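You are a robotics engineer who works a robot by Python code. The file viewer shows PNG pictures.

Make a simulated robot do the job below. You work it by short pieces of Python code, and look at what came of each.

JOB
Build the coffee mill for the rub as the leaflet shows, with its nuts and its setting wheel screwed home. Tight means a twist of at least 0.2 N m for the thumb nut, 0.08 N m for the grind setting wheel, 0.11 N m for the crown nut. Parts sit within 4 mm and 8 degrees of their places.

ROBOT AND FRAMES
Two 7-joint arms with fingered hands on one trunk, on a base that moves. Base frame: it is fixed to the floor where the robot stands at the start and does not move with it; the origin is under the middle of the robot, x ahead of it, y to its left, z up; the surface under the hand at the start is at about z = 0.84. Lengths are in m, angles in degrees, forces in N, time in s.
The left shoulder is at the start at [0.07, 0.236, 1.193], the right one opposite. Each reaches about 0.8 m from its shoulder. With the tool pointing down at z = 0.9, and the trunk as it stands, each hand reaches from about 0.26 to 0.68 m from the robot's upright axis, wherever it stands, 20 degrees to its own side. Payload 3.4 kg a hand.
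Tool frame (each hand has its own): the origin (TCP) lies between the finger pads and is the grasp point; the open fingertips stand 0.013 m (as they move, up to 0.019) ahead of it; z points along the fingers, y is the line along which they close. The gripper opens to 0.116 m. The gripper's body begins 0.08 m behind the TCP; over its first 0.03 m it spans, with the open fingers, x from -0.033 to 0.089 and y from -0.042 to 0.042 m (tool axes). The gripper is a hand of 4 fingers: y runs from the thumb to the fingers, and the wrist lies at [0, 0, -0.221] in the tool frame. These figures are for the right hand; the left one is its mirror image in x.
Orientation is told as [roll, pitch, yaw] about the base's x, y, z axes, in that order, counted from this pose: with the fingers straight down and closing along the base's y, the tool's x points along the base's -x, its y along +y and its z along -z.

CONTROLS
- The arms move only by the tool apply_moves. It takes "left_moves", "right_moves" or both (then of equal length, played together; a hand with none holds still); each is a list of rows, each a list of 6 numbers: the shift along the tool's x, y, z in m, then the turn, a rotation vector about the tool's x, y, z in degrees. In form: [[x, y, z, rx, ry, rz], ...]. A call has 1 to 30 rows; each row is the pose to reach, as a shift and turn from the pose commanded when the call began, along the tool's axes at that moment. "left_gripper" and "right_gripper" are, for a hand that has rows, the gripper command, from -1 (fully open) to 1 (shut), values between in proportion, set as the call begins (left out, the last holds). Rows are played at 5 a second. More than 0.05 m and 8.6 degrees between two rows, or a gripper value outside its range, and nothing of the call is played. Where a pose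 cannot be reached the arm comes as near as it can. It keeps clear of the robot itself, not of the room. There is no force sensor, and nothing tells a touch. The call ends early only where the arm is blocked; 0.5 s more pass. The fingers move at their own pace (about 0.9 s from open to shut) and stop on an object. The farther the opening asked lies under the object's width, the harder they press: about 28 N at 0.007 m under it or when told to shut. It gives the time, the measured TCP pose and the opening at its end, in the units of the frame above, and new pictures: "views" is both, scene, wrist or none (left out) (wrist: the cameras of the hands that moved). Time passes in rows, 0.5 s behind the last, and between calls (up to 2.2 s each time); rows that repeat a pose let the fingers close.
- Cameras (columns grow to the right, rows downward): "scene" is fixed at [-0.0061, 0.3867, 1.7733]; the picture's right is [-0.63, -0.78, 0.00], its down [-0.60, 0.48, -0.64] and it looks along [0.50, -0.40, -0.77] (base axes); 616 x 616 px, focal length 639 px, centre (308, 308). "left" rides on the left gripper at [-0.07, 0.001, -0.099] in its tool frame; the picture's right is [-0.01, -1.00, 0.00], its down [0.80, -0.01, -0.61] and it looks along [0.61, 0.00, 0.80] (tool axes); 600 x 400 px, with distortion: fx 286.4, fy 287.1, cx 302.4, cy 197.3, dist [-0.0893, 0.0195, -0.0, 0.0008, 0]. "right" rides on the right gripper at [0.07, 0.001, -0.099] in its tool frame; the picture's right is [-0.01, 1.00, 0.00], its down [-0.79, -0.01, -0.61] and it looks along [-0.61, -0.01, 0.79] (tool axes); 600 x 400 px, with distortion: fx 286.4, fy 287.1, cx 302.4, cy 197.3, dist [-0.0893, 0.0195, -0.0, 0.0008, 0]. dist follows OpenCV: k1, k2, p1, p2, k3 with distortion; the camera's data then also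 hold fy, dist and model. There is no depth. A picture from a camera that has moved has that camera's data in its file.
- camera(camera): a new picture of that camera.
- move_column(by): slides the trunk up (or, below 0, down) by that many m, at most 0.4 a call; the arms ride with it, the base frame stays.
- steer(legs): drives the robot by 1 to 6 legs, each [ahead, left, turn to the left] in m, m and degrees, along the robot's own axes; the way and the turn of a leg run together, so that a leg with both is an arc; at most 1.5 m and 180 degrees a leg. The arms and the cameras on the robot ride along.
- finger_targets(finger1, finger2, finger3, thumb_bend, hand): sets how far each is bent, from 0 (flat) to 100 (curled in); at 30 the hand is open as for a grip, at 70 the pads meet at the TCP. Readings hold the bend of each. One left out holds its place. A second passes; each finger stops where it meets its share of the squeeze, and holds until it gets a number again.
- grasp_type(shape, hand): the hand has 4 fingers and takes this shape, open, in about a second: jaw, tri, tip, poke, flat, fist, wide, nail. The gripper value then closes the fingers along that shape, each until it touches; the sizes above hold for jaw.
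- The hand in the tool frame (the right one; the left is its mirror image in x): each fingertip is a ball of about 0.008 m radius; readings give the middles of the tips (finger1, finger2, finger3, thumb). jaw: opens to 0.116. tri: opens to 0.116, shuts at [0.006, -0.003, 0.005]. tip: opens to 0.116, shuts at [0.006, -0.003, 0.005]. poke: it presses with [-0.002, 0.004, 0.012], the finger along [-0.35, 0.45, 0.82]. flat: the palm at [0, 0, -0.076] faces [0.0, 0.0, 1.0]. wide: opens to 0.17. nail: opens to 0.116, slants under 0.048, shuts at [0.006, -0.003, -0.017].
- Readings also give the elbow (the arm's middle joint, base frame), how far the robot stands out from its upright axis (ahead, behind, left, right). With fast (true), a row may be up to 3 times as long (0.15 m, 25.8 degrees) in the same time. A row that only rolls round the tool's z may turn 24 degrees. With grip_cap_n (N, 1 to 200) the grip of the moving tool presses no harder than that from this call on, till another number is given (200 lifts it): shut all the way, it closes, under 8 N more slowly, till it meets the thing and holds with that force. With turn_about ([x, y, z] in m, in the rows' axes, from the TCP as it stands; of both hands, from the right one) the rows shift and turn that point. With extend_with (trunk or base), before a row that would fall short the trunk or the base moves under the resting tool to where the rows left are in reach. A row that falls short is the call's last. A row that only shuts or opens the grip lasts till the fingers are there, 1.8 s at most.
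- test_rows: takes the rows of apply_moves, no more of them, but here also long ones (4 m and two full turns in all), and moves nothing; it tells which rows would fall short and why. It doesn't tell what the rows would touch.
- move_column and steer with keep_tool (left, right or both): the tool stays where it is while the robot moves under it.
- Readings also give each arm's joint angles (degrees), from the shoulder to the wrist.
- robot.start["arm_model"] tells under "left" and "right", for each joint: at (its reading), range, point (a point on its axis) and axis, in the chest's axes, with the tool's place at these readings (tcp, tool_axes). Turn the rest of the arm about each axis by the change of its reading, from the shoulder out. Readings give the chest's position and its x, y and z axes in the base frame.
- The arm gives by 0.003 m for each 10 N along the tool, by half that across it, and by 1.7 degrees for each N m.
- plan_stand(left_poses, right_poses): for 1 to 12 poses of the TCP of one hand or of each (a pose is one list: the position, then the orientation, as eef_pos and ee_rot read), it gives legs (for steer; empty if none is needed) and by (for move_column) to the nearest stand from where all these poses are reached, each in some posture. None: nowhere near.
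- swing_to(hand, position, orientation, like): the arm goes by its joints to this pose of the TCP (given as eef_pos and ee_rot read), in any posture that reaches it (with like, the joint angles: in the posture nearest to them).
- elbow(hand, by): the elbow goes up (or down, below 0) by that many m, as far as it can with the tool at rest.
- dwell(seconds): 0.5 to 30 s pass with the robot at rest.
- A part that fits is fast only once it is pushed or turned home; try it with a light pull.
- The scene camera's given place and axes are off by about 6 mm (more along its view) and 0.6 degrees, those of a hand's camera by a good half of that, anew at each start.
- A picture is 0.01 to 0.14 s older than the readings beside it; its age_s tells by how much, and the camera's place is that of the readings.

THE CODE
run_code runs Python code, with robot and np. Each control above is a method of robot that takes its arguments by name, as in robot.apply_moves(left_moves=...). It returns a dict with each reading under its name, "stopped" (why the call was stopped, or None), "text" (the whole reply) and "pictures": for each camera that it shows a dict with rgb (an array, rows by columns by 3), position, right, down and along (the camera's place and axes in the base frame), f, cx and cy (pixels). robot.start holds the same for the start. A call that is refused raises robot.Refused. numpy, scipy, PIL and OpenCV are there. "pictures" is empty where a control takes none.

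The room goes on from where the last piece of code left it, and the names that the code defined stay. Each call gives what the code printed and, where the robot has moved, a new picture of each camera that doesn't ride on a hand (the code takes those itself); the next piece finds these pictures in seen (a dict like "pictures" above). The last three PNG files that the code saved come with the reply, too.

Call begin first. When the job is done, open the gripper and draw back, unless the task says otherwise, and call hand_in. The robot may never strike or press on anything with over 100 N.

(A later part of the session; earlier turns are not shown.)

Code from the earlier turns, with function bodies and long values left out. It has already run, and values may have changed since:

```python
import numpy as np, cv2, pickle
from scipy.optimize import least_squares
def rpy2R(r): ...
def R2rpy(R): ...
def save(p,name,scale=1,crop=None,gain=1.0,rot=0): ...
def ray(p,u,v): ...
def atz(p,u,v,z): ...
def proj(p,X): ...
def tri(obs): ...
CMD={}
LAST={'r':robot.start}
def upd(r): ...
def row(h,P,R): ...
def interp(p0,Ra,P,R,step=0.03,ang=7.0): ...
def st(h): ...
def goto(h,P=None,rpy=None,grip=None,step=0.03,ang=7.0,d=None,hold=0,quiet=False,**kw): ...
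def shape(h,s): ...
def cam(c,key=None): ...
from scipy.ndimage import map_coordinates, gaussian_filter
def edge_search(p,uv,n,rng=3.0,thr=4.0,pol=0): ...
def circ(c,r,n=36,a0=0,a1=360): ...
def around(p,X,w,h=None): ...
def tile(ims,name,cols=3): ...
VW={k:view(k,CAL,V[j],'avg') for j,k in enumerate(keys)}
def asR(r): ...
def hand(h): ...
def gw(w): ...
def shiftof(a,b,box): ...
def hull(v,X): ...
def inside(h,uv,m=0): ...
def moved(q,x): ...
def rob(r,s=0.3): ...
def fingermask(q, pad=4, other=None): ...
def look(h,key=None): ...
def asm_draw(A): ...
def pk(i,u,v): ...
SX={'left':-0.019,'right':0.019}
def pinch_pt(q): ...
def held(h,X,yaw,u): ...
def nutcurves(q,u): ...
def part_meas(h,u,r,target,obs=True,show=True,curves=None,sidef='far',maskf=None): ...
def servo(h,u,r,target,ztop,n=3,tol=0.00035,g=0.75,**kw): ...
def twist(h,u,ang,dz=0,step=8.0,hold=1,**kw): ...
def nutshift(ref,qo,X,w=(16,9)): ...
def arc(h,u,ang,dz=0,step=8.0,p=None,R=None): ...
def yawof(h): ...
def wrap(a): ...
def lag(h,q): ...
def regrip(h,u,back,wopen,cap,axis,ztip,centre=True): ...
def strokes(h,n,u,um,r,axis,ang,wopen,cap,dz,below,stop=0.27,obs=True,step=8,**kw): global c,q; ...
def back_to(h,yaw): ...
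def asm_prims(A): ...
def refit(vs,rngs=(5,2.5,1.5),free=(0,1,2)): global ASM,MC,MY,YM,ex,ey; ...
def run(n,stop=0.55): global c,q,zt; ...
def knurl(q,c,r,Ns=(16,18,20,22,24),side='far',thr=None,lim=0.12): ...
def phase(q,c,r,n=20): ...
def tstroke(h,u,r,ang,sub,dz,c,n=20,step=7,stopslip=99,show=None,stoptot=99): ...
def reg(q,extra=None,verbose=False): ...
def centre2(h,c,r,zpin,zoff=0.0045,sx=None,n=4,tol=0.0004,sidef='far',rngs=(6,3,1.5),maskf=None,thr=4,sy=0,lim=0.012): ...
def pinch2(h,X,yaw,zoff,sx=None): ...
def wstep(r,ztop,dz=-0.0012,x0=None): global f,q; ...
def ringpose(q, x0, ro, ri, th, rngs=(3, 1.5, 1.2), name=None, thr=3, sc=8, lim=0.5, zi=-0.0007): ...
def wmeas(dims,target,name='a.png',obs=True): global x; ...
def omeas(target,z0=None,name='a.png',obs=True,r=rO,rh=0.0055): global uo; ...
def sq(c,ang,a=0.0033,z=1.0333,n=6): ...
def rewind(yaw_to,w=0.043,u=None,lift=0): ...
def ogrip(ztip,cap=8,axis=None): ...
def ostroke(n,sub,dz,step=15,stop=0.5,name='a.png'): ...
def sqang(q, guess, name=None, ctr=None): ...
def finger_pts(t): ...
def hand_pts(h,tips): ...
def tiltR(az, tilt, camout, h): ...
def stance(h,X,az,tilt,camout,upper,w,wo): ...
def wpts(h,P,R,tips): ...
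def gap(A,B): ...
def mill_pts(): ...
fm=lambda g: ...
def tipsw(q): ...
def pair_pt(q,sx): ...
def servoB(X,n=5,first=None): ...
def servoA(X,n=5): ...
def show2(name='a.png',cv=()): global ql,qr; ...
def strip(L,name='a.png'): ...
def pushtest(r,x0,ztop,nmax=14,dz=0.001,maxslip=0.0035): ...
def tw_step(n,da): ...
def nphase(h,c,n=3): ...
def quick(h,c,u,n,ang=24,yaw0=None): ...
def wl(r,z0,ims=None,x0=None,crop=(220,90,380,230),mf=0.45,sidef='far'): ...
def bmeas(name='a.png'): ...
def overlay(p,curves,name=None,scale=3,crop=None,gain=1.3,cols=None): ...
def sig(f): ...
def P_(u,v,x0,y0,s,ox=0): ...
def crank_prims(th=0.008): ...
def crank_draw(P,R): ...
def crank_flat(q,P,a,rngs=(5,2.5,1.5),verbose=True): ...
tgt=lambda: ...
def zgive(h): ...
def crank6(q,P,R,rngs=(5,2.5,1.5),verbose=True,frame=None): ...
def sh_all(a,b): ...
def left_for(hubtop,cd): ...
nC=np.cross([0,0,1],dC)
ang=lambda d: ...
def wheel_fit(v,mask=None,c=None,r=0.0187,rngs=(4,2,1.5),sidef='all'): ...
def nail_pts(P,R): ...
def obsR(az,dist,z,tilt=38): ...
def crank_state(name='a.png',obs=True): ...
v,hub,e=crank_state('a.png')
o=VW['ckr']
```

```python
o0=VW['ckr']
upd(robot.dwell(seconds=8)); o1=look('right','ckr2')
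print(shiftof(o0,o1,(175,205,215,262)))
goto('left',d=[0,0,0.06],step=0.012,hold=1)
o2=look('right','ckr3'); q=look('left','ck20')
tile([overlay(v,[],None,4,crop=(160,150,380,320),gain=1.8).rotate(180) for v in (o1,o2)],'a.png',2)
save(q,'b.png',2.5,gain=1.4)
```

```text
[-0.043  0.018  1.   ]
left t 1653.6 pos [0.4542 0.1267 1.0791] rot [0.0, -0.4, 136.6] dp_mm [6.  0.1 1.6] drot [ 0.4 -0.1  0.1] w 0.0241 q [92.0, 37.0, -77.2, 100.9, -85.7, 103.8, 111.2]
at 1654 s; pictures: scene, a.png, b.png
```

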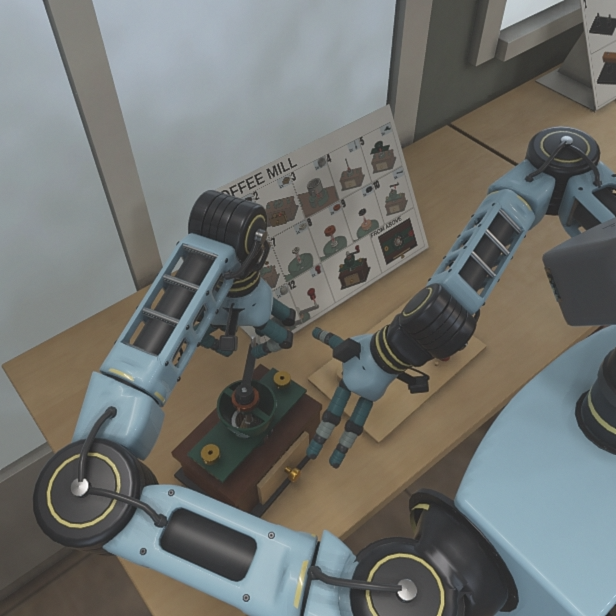

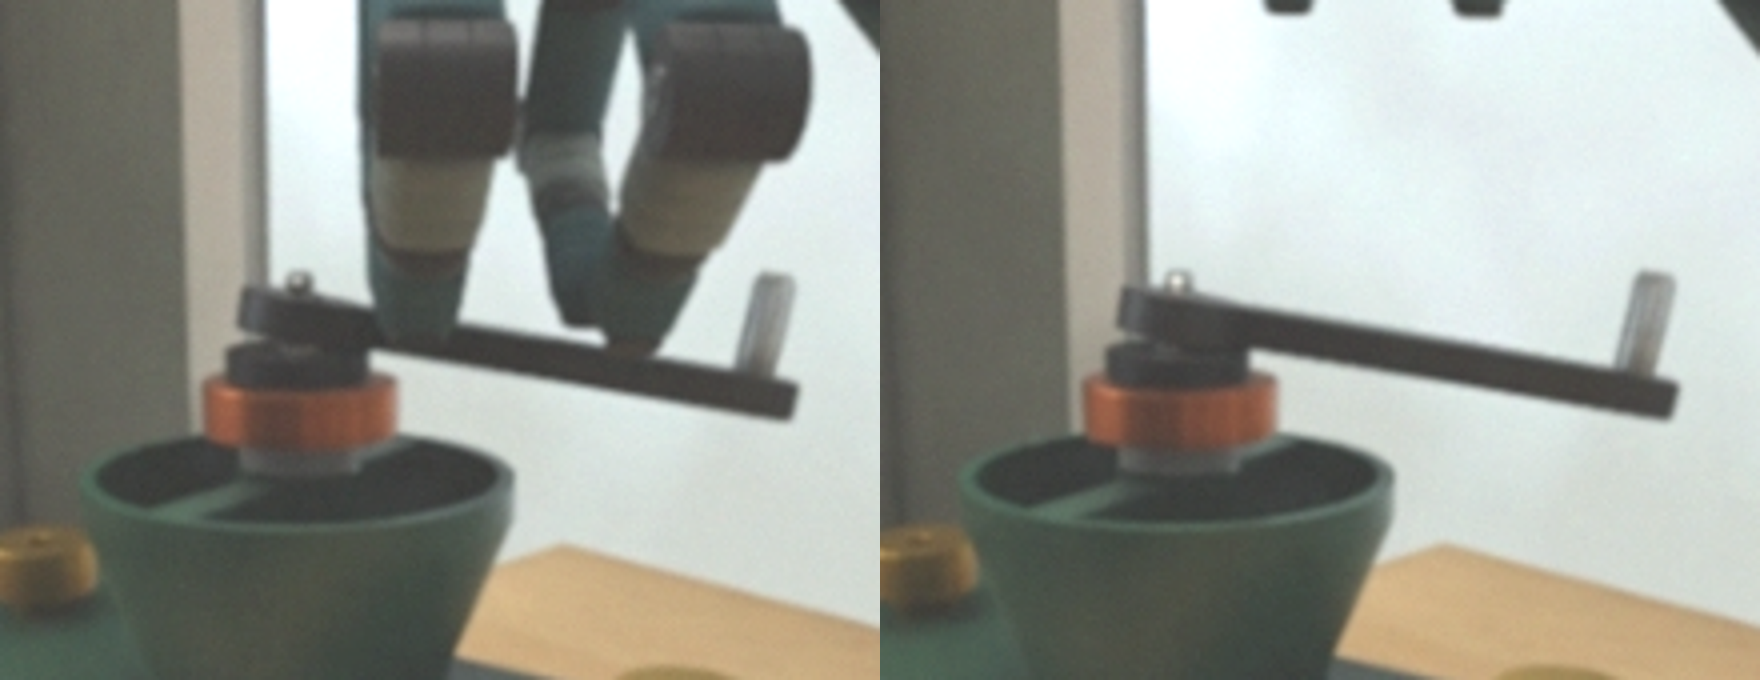

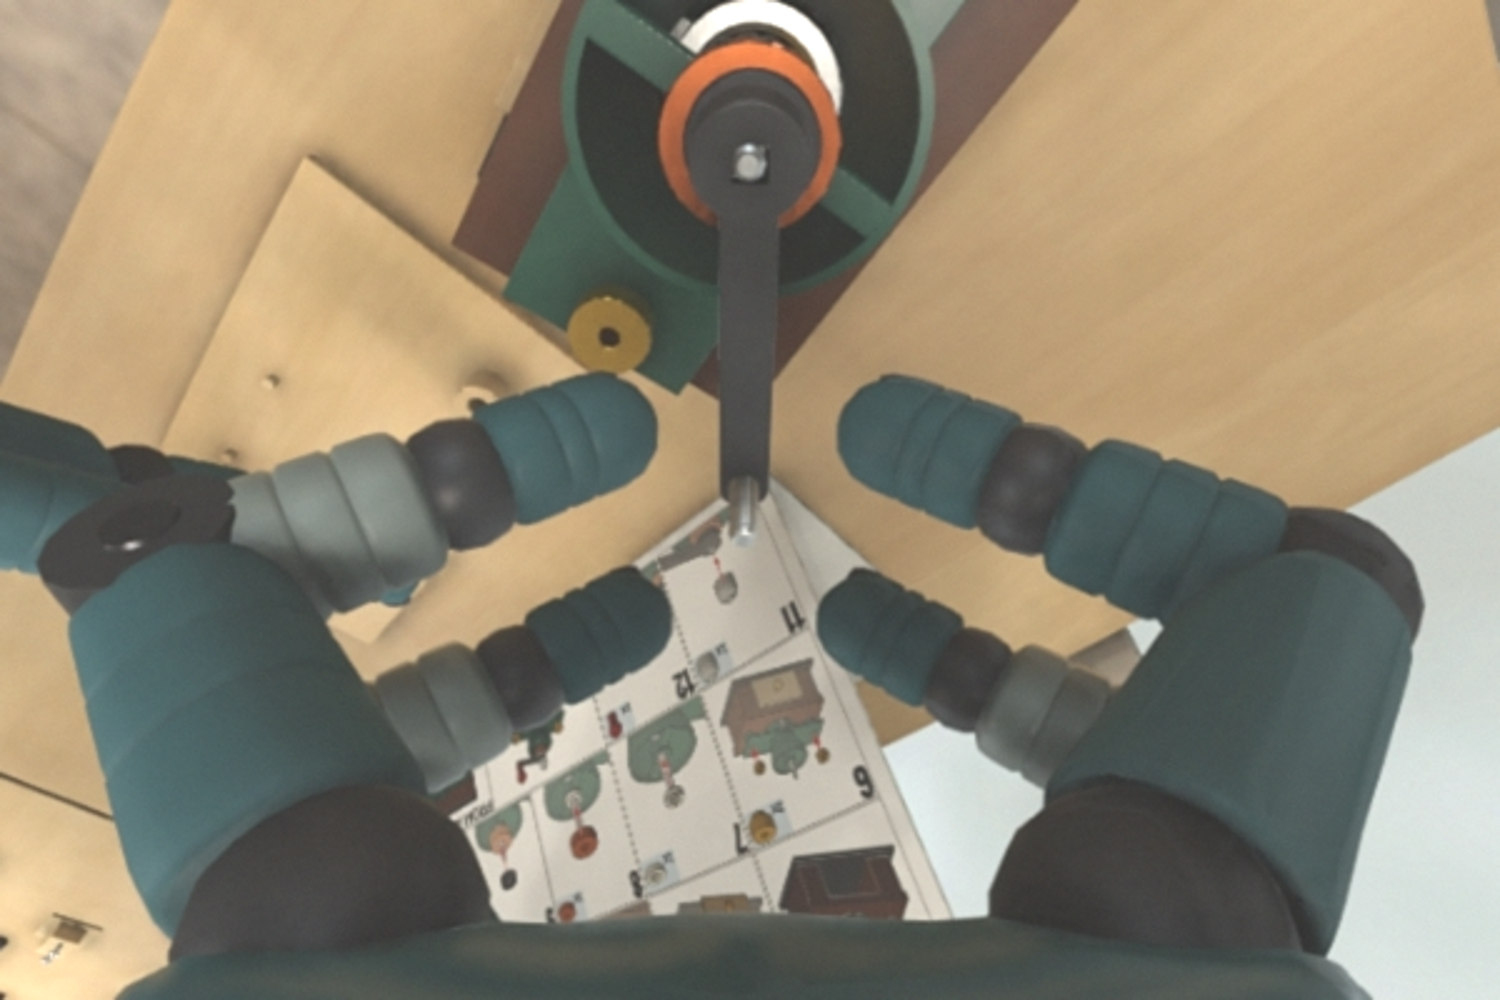

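```python
def safe(h,P,rpy,step=0.03,ang=7.0,**kw):
    p0,Ra=CMD[h]; R=asR(rpy); ps=interp(p0,Ra,np.array(P,float),R,step,ang)
    t=robot.test_rows(**{h+'_moves':[row(h,a,b) for a,b in ps[:30]]})['text']
    if not t.startswith('every row'): print('NOT MOVED',t[:600]); LAST['bad']=True; return False
    goto(h,P,R,step=step,ang=ang,**kw); return not LAST['bad']
ok=safe('right',[0.36,-0.08,1.08],[0,0,50])
ok=ok and safe('right',[0.38,-0.16,1.05],[0,0,120],ang=8)
ok=ok and safe('right',[0.38,-0.22,0.99],[0,0,180],ang=8,hold=1)
shape('right','jaw')
q=look('right','cn0'); save(q,'a.png',3,gain=1.4)
```

```text
right t 1655.3 pos [ 0.3637 -0.0808  1.08  ] rot [-0.1, -0.4, 50.1] dp_mm [ 3.7 -0.8  0. ] drot [ 0.2 -0.3  0.1] w 0.1701 q [105.6, 37.2, -88.4, 118.8, -74.1, 93.3, 122.3]
right t 1657.5 pos [ 0.382  -0.1608  1.0494] rot [-0.2, -0.1, 120.3] dp_mm [ 2.  -0.8 -0.6] drot [ 0.2 -0.1  0.3] w 0.1701 q [98.2, 52.8, -87.3, 122.7, -81.1, 94.8, 40.1]
right t 1659.8 pos [ 0.3829 -0.2209  0.989 ] rot [-0.1, 0.0, -179.9] dp_mm [ 2.9 -0.9 -1. ] drot [0.1 0.  0.1] w 0.1701 q [89.2, 64.9, -89.4, 125.8, -90.5, 89.9, -29.2]
at 1661 s; pictures: scene, a.png
```

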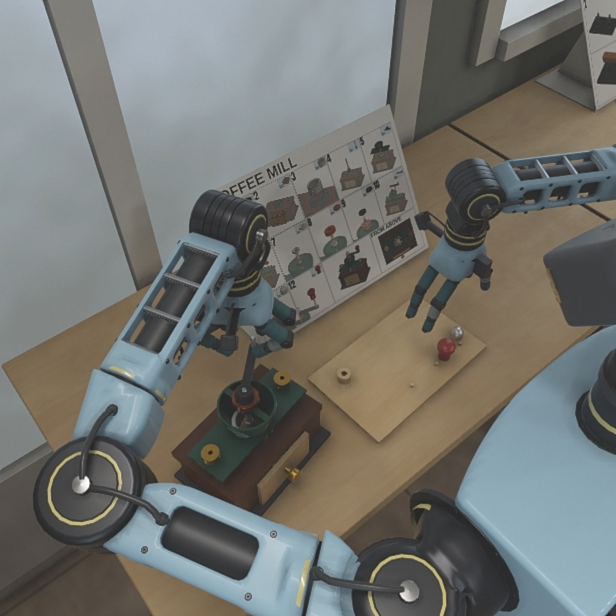

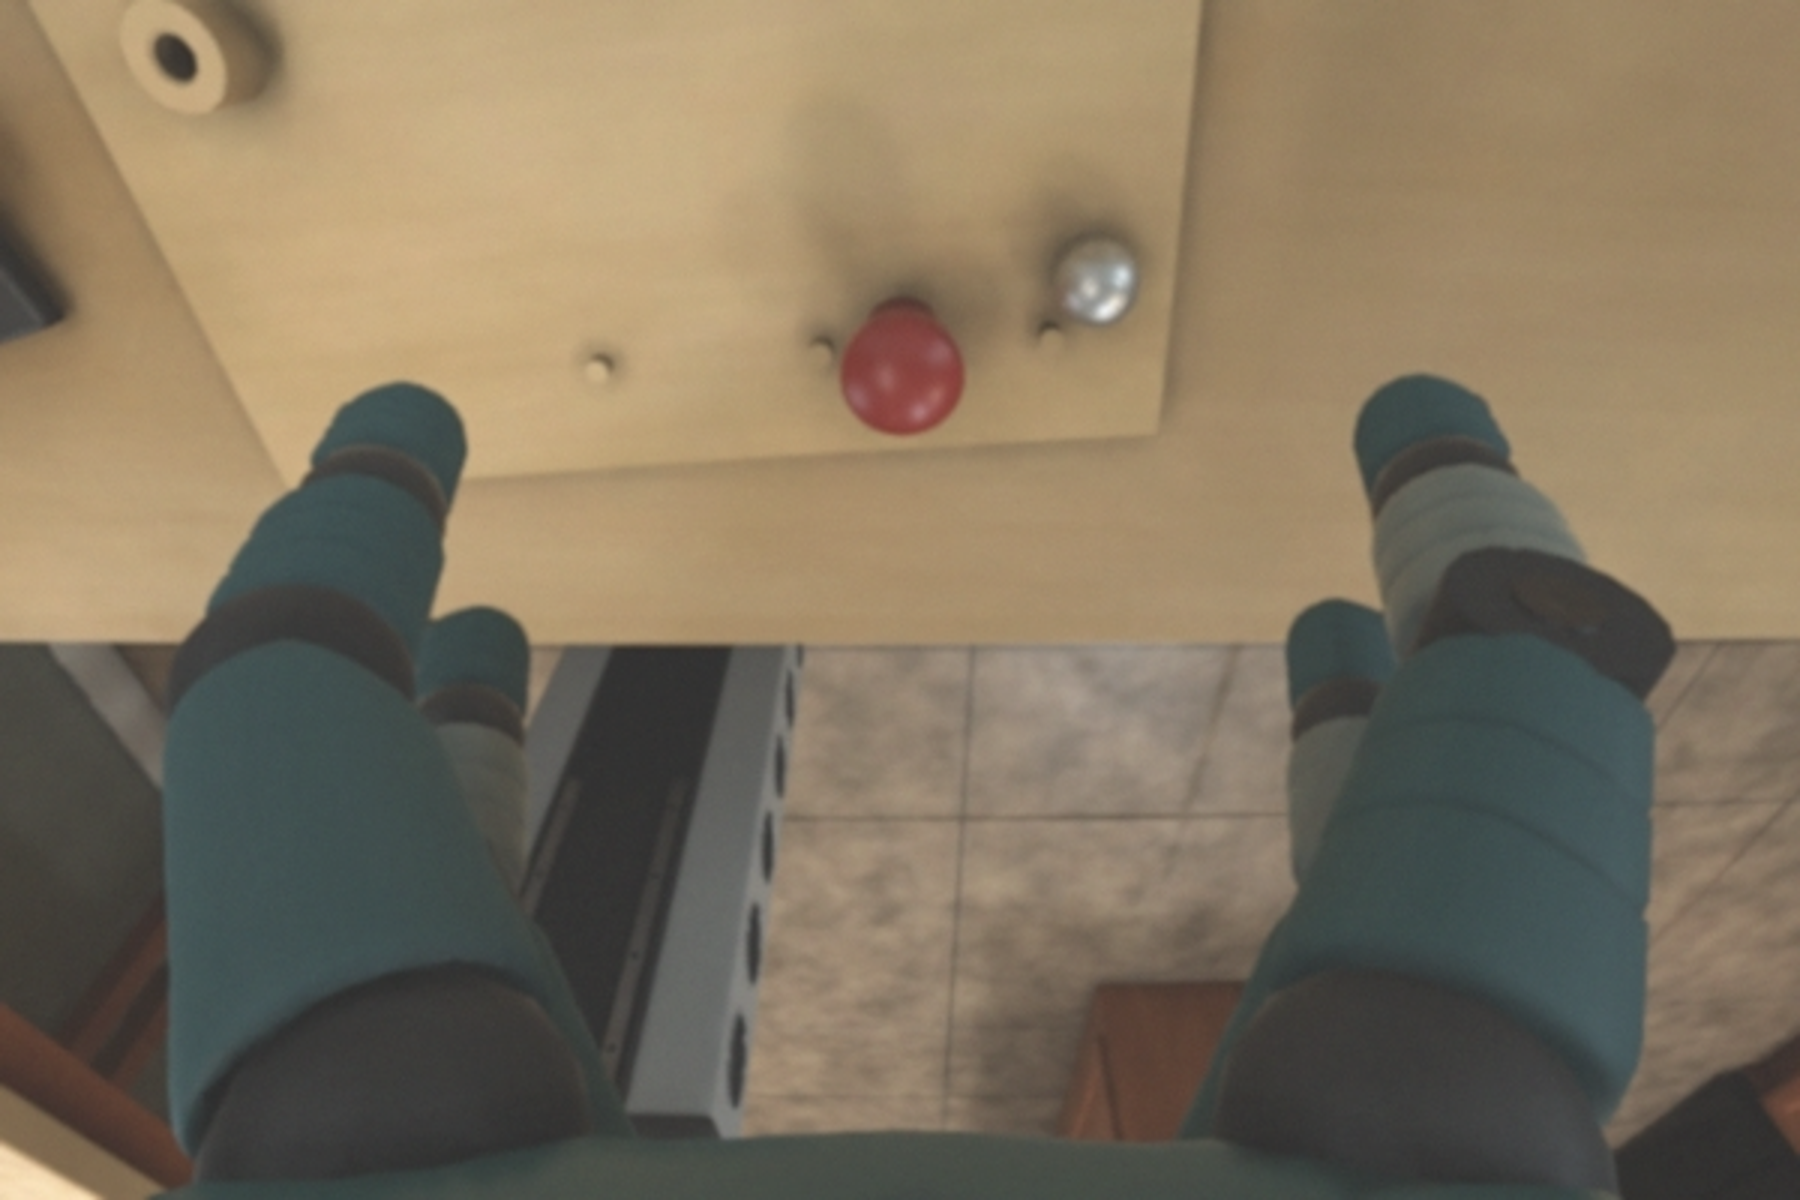

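```python
ok=safe('right',[0.385,-0.25,0.935],[0,0,180],hold=1); q1=look('right','cn1')
ok=ok and safe('right',[0.425,-0.25,0.925],[0,-25,180],hold=1); q2=look('right','cn2'); print(q2['position'])
save(q1,'a.png',5,crop=(150,40,450,240),gain=1.4); save(q2,'b.png',5,crop=(150,40,450,240),gain=1.4)
```

```text
right t 1662.5 pos [ 0.3899 -0.2496  0.9355] rot [-0.1, 0.0, -180.0] dp_mm [4.9 0.4 0.5] drot [0.1 0.  0. ] w 0.1157 q [83.0, 68.5, -93.0, 123.1, -97.6, 83.2, -34.9]
right t 1663.9 pos [ 0.4261 -0.249   0.9247] rot [-0.1, -25.1, 180.0] dp_mm [ 1.1  1.  -0.3] drot [ 0.1  0.1 -0. ] w 0.1157 q [83.1, 46.9, -95.7, 85.8, -78.1, 98.2, -50.8]
[ 0.5305 -0.2503  0.9824]
at 1664 s; pictures: scene, a.png, b.png
```

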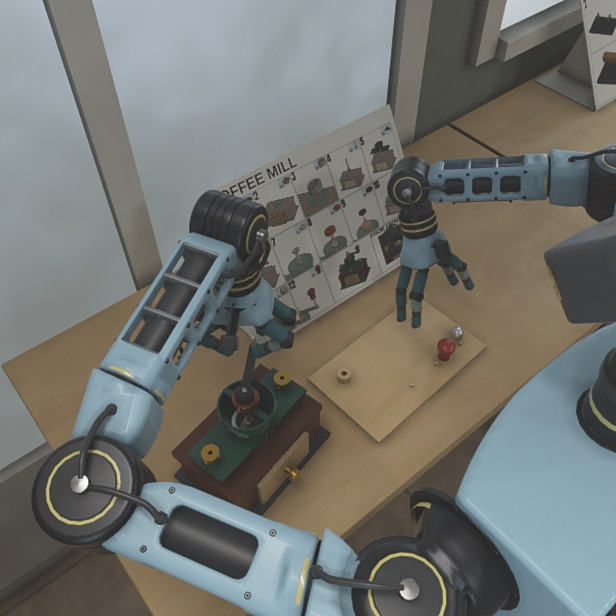

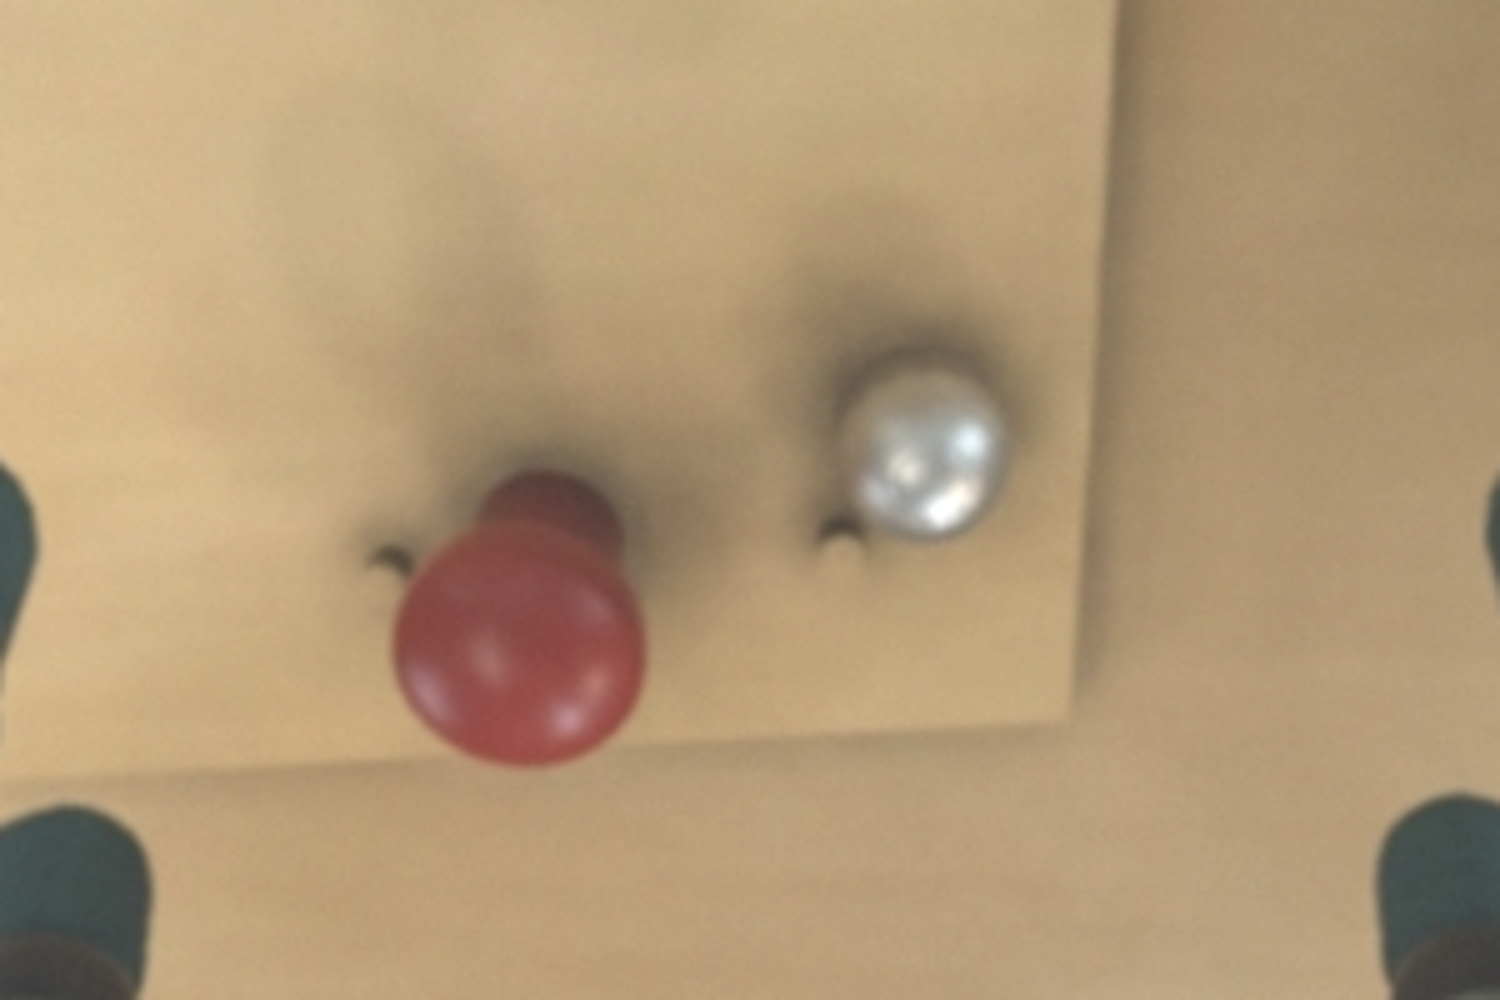

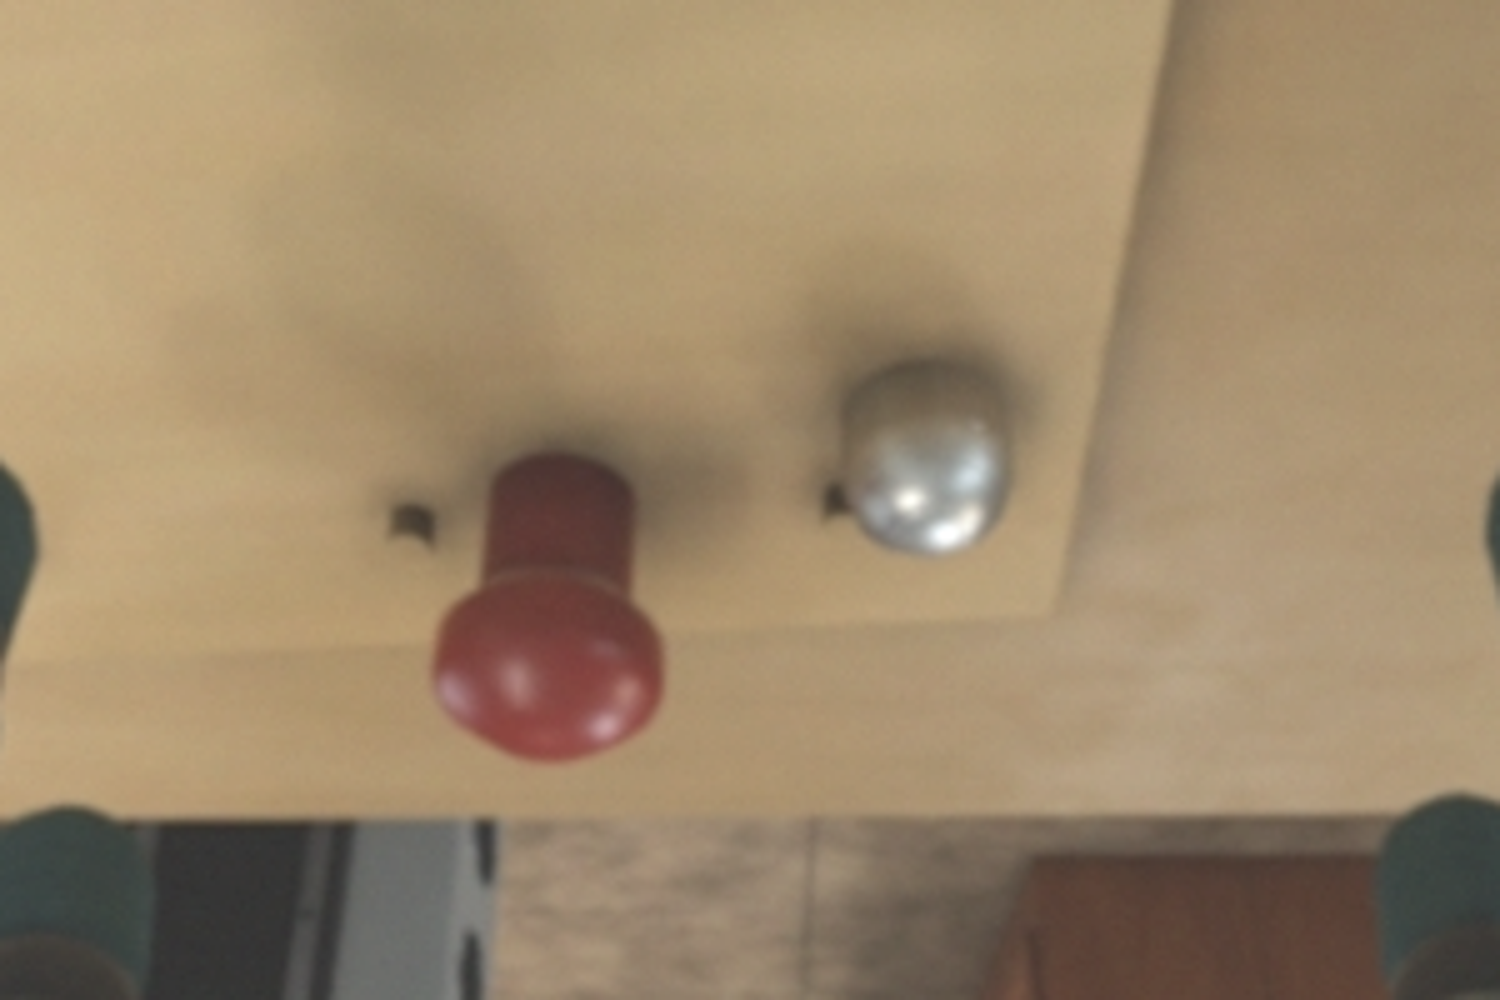

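```python
NUT=np.array([0.387,-0.273,0.8478])
az=310; R,_=tiltR(az,48,True,'right'); P=np.r_[NUT[:2]+0.025*np.array([np.cos(np.radians(az)),np.sin(np.radians(az))]),0.895]
print(R2rpy(R),P,P+R@[0.089,0,-0.099],P+R@[0,0,-0.221])
ok=safe('right',P+[0.01,-0.012,0.05],R,hold=0) and safe('right',P,R,hold=1,step=0.02)
q3=look('right','cn3'); save(q3,'a.png',6,crop=(170,80,430,260),gain=1.4)
```

```text
[  0. -48. 130.] [ 0.4031 -0.2922  0.895 ] [ 0.4886 -0.3941  0.8951] [ 0.5086 -0.418   1.0429]
right t 1666.1 pos [ 0.4173 -0.303   0.945 ] rot [-0.5, -47.8, 130.3] dp_mm [ 4.2  1.2 -0. ] drot [ 0.1 -0.4 -0.1] w 0.1157 q [74.9, 58.8, -89.6, 69.1, -51.7, 100.3, -31.1]
right t 1667.3 pos [ 0.4065 -0.2907  0.8938] rot [-0.3, -48.1, 130.3] dp_mm [ 3.4  1.5 -1.2] drot [ 0.2 -0.1  0.1] w 0.1157 q [69.2, 57.1, -90.6, 68.9, -52.8, 94.5, -33.9]
at 1667 s; pictures: scene, a.png
```

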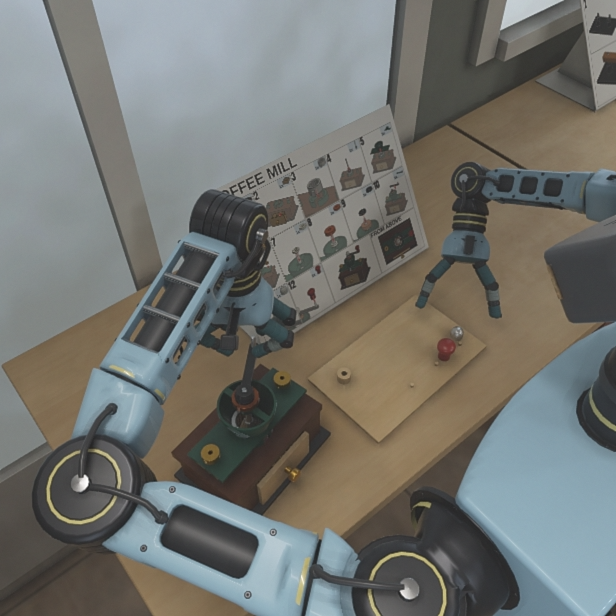

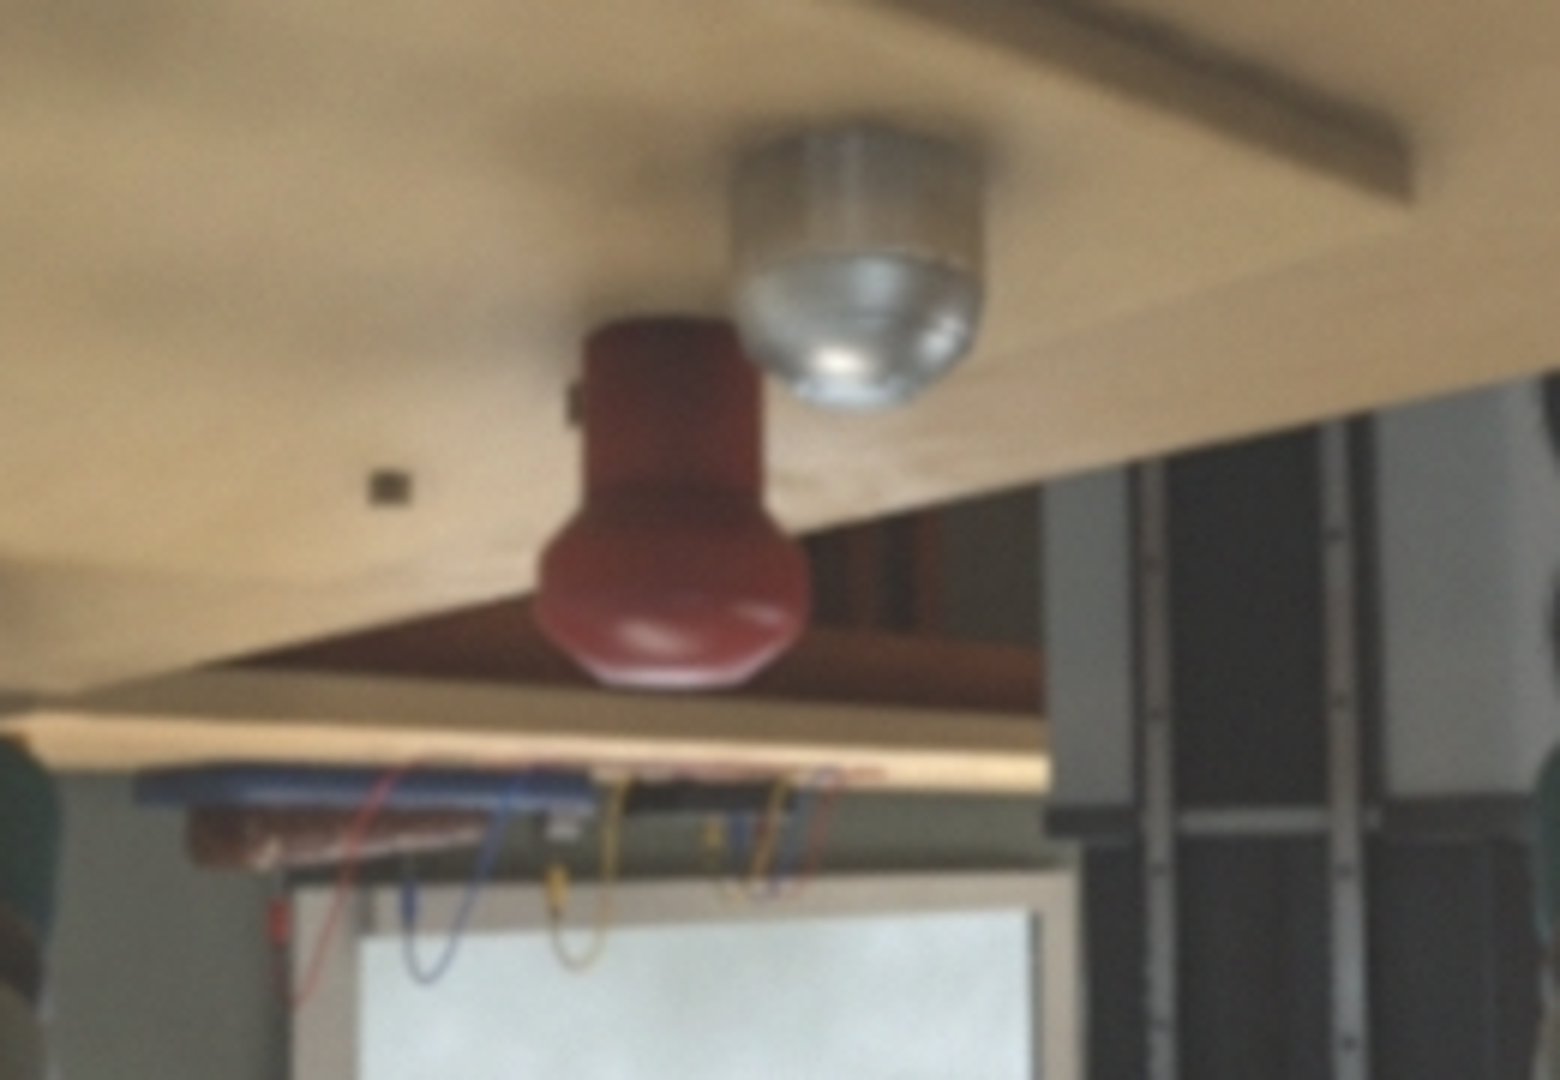

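```python
def revpts(c,prof,R=None,n=48):
    X=np.vstack([circ([0,0,z],r,n)[0] for r,z in prof]); return (X if R is None else X@R.T)+np.array(c)
def outline(v,X,sp=2.0):
    uv=proj(v,X); hl=cv2.convexHull(uv.astype(np.float32))[:,0].astype(float); c=hl.mean(0)
    A=hl; B=np.roll(hl,-1,0); L=np.linalg.norm(B-A,axis=1); cs=np.r_[0,np.cumsum(L)]; s=np.arange(0,cs[-1],sp); i=np.searchsorted(cs,s,'right')-1
    t=(B-A)[i]/L[i][:,None]; p=A[i]+t*(s-cs[i])[:,None]; n=np.stack([t[:,1],-t[:,0]],1); n*=np.sign(((p-c)*n).sum(1))[:,None]
    return p,n
def silfit(vs,build,x0,xs,prior=None,rngs=(5,2.5,1.5),thr=3,masks=None,verbose=True,sig=0.35):
    # build(x) -> list of convex point sets
    x=np.array(x0,float)
    for rng in rngs:
        parts=build(x); D=[]
        for j,v in enumerate(vs):
            hs=[hull(v,X) for X in parts]
            for k,X in enumerate(parts):
                p,n=outline(v,X); e,ok,b=edge_search(v,p,n,rng,thr)
                for m in range(len(parts)):
                    if m!=k: ok&=~inside(hs[m],p,1.5)
                if masks and masks[j] is not None:
                    ui=np.clip(np.round(p).astype(int),0,[599,399]); ok&=~masks[j][ui[:,1],ui[:,0]]
                if ok.sum(): D.append((v,k,e[ok],n[ok]))
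        def rr(x):
            parts=build(x); return np.concatenate([(proj(v,parts[k])@n.T).max(0)-(e*n).sum(1) for v,k,e,n in D])
        res=lambda x:np.r_[rob(rr(x),max(sig,rng/6)),(x-x0)/np.array(prior)] if prior is not None else rob(rr(x),max(sig,rng/6))
        x=least_squares(res,x,x_scale=xs,max_nfev=30).x
    if verbose: print('  sil',np.round(x,4),'n',len(rr(x)),'med',np.round(np.median(np.abs(rr(x))),2))
    return x
def vplane(v,uv,c):
    o,r=ray(v,*uv); n=np.r_[(np.array(c)-o)[:2],0]; n/=np.linalg.norm(n); X=o+r*((np.array(c)-o)@n)/(r@n); return np.round([np.cross(n,X-c)[2]*1000,(X[2]-c[2])*1000],1)
Q=lambda u,v:P_(u,v,170,80,6)
Nn,r_=tri([(q1,*P_(928,455,150,40,5)),(q2,*P_(927,460,150,40,5)),(q3,*Q(858,270))]); print(Nn,r_)
Kn,r_=tri([(q1,*P_(520,643,150,40,5)),(q2,*P_(548,668,150,40,5)),(q3,*Q(672,595))]); print(Kn,r_)
Nn[2]=Kn[2]=0.8478
print('nut',[vplane(q3,Q(*p),Nn).tolist() for p in ((730,170),(987,170),(733,285),(984,290),(750,350),(970,352),(790,392),(918,395),(858,412))])
print('knob',[vplane(q3,Q(*p),Kn).tolist() for p in ((585,345),(585,505),(763,505),(540,555),(806,555),(535,605),(809,605),(590,678),(745,680),(668,690))])
```

```text
[ 0.3808 -0.2719  0.8559] [[-1.1, -1.7], [0.4, 1.5], [1.0, -0.5]]
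[ 0.3645 -0.22    0.8774] [[-0.1, -0.1], [0.2, 0.8], [-0.3, -0.6]]
nut [[-11.9, -1.1], [11.1, -0.7], [-11.6, 9.5], [10.6, 10.4], [-10.1, 15.5], [9.3, 16.0], [-6.6, 19.4], [4.6, 19.8], [-0.6, 21.2]]
knob [[-10.1, 0.4], [-9.9, 19.5], [10.9, 19.3], [-15.1, 25.4], [15.9, 25.2], [-15.6, 31.3], [16.2, 31.1], [-9.2, 39.7], [8.7, 39.9], [-0.2, 41.1]]
at 1667 s; pictures: none, as the robot has not moved
```

```python
def nutprof(r=0.0113,h1=0.0115,r2=0.0097,h2=0.016,r3=0.0052,h3=0.0205): return [(r,0),(r,h1),(r2,h2),(r3,h3)]
xn=silfit([q1,q2,q3],lambda x:[revpts([x[0],x[1],0.8478],nutprof(*x[2:]))],[0.3812,-0.272,0.0113,0.0115,0.0097,0.016,0.0052,0.0205],1e-3,prior=[.003,.003]+[0.001]*6,rngs=(3,2,1.5),thr=2.5)
def knobparts(c,k,R=None):
    rs,h1,rb,h2,h3,rt,h4=k
    return [revpts(c,[(rs,0),(rs,h1)],R),revpts(c,[(rs,h1),(rb*0.985,h2),(rb,h3),(rt,h4)],R)]
xk=silfit([q1,q2,q3],lambda x:knobparts([x[0],x[1],0.8478],x[2:]),[0.3645,-0.22,0.0104,0.0195,0.016,0.026,0.0315,0.009,0.040],1e-3,prior=[.003,.003]+[0.001]*7,rngs=(3,2,1.5))
NP=nutprof(*xn[2:]); NUT=np.r_[xn[:2],0.8478]; KP=xk[2:]; KNOB=np.r_[xk[:2],0.8478]
ims=[]
for v in (q1,q2,q3):
    cv=[outline(v,revpts(NUT,NP))[0]]+[outline(v,X)[0] for X in knobparts(KNOB,KP)]
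    ims.append(overlay(v,cv,None,5,crop=around(v,(NUT+KNOB)/2+[0,0,0.015],80,60),gain=1.4))
tile(ims,'a.png',2)
print('pegs',atz(q1,*P_(841,556,150,40,5),0.853),atz(q1,*P_(388,585,150,40,5),0.853))
```

```text
sil [ 0.3817 -0.2717  0.0114  0.0105  0.0089  0.016   0.0048  0.0194] n 141 med 0.45
  sil [ 0.3641 -0.22    0.0107  0.0195  0.0158  0.0259  0.0335  0.0074  0.0398] n 248 med 0.29
pegs [ 0.3632 -0.2617  0.853 ] [ 0.3594 -0.1972  0.853 ]
at 1667 s; pictures: a.png
```

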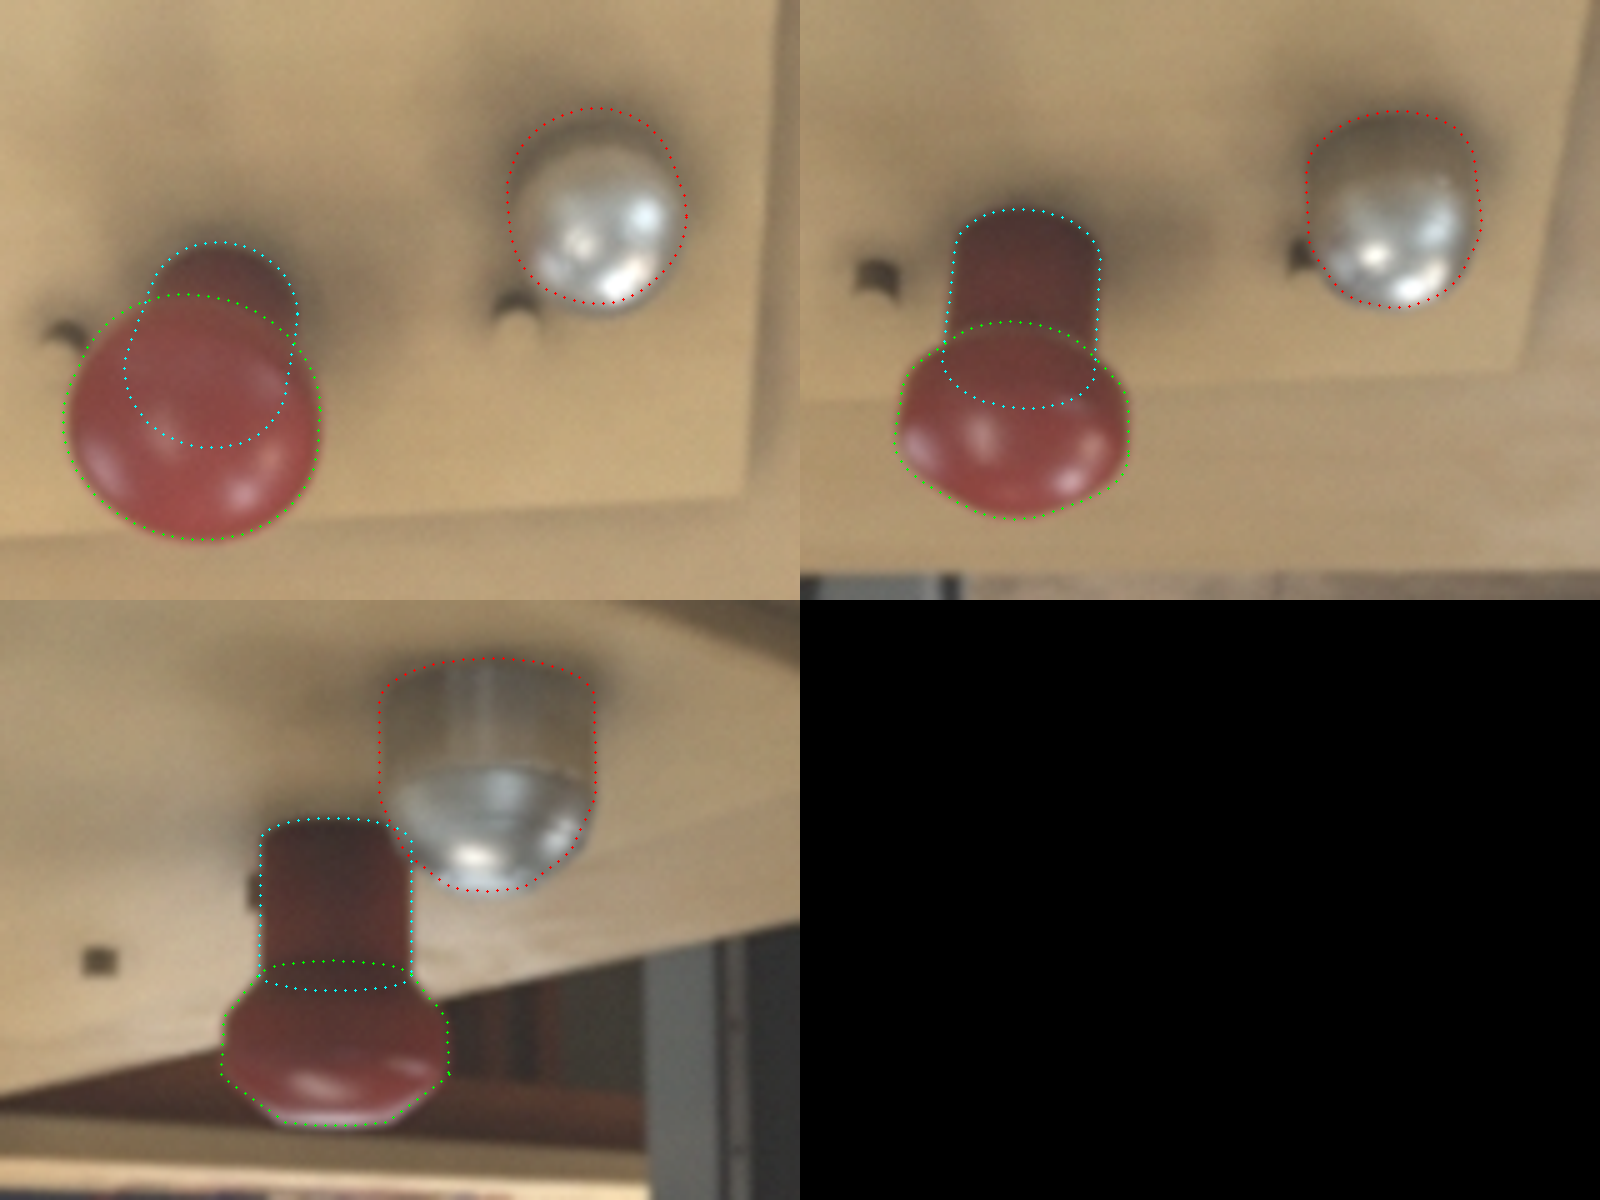

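```python
h='right'
NP=[(0.01125,0),(0.01125,0.0112),(0.0097,0.016),(0.0052,0.0203)]; NUT=np.array([0.381,-0.2718,0.8478])
ok=safe('right',CMD['right'][0]+[0.01,-0.012,0.06],CMD['right'][1],quiet=True)
ok=ok and safe('right',[0.39,-0.28,0.96],[0,0,190],quiet=True)
YN=295
def pinchP(h,X,yaw,zoff=0.0045,sx=None):
    R=rpy2R([0,0,yaw]); return np.array(X)-R@np.array([SX[h] if sx is None else sx,0,zoff])
ok=ok and safe('right',pinchP('right',NUT+[0,0,0.08],YN),[0,0,YN],ang=8,grip=gw(0.038))
ok=ok and safe('right',pinchP('right',NUT+[0,0,0.036],YN)-[0.003,0,0],[0,0,YN],hold=1,step=0.02)
q=look('right','cn4'); tw=tipsw(q); print(tw); hand('right')
x=silfit([q],lambda x:[revpts([x[0],x[1],0.8478],NP)],NUT[:2],1e-3,masks=[fingermask(q)],rngs=(4,2.5,1.5),thr=2.5)
overlay(q,[outline(q,revpts([x[0],x[1],0.8478],NP))[0],tw],'a.png',4,crop=(130,10,470,290),gain=1.5)
```

```text
right t 1674.1 pos [ 0.3917 -0.2883  0.9315] rot [0.5, 0.2, -64.7] dp_mm [ 2.7  0.7 -0.8] drot [ 0.4 -0.4  0.3] w 0.038 q [77.5, 74.5, -88.3, 121.6, -98.4, 82.5, -157.7]
right t 1675.2 pos [ 0.3891 -0.2879  0.8889] rot [0.4, 0.1, -64.8] dp_mm [3.1 1.1 0.6] drot [ 0.3 -0.3  0.2] w 0.038 q [72.6, 73.1, -91.0, 119.6, -103.5, 76.8, -157.1]
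[[ 0.4054 -0.2592  0.8859]
 [ 0.4217 -0.2945  0.884 ]
 [ 0.3729 -0.3167  0.8838]
 [ 0.3567 -0.2836  0.8838]]
  right w 0.038 bend [57.0, 57.0, 57.0, 57.0] tips mm [[19.5, 27.0, 3.6], [-19.4, 26.7, 5.4], [-18.7, -26.9, 5.3], [18.2, -27.5, 5.4]]
  sil [ 0.3812 -0.2709] n 25 med 0.46
at 1675 s; pictures: scene, a.png
```

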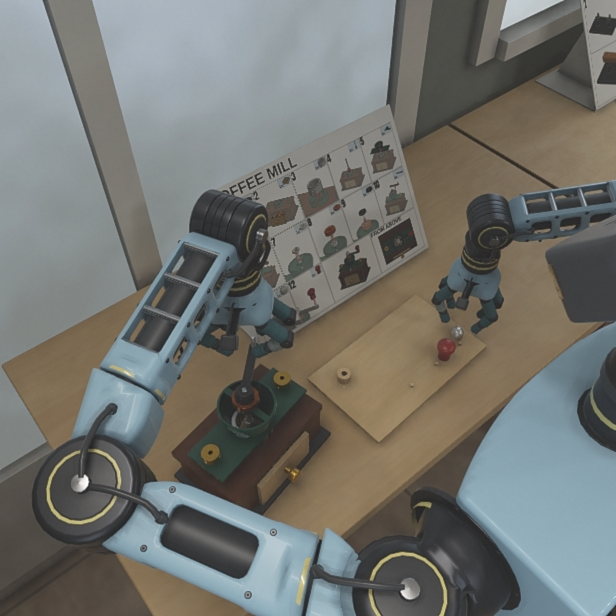

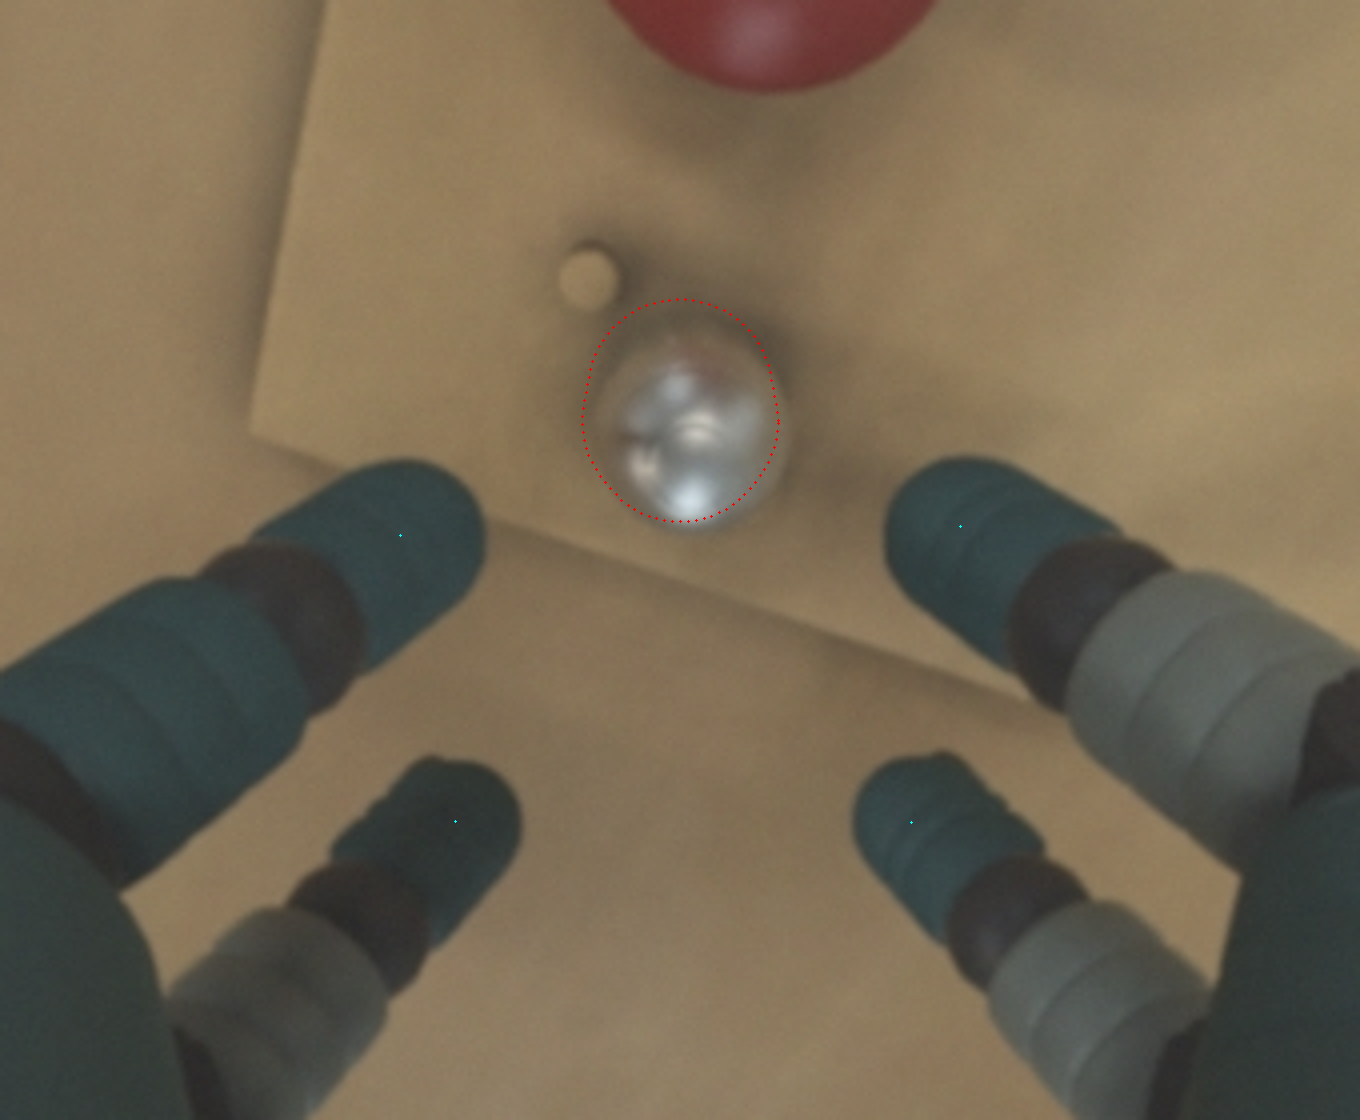

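```python
def enh(v,crop,lo=1,hi=90):
    a=gaussian_filter(np.asarray(v['rgb']).astype(np.float32),(0.6,0.6,0)); sub=a[max(crop[1],0):crop[3],max(crop[0],0):crop[2]]
    l=np.percentile(sub,lo,axis=(0,1)); h_=np.percentile(sub,hi,axis=(0,1)); o=dict(v); o['rgb']=np.clip((a-l)/(h_-l)*220+10,0,255).astype(np.uint8); o.pop('_sm',None); return o
def avglook(h,n=4,key=None):
    q=look(h,key); A=[np.asarray(q['rgb']).astype(np.float32)]+[np.asarray(cam(h)['rgb']).astype(np.float32) for i in range(n-1)]
    q=dict(q); q['rgb']=np.mean(A,0); q.pop('_sm',None); return q
cr=(265,70,345,160); e_=enh(q,cr)
c1=atz(q,*(proj(q,np.r_[x,0.859])+[3,3]),0.859); print(c1)
tile([overlay(e_,[],None,10,crop=cr,gain=1),overlay(e_,[outline(q,revpts([c1[0],c1[1],0.8478],NP),3)[0]],None,10,crop=cr,gain=1)],'a.png',2)
```

```text
[ 0.383  -0.2717  0.859 ]
at 1675 s; pictures: a.png
```

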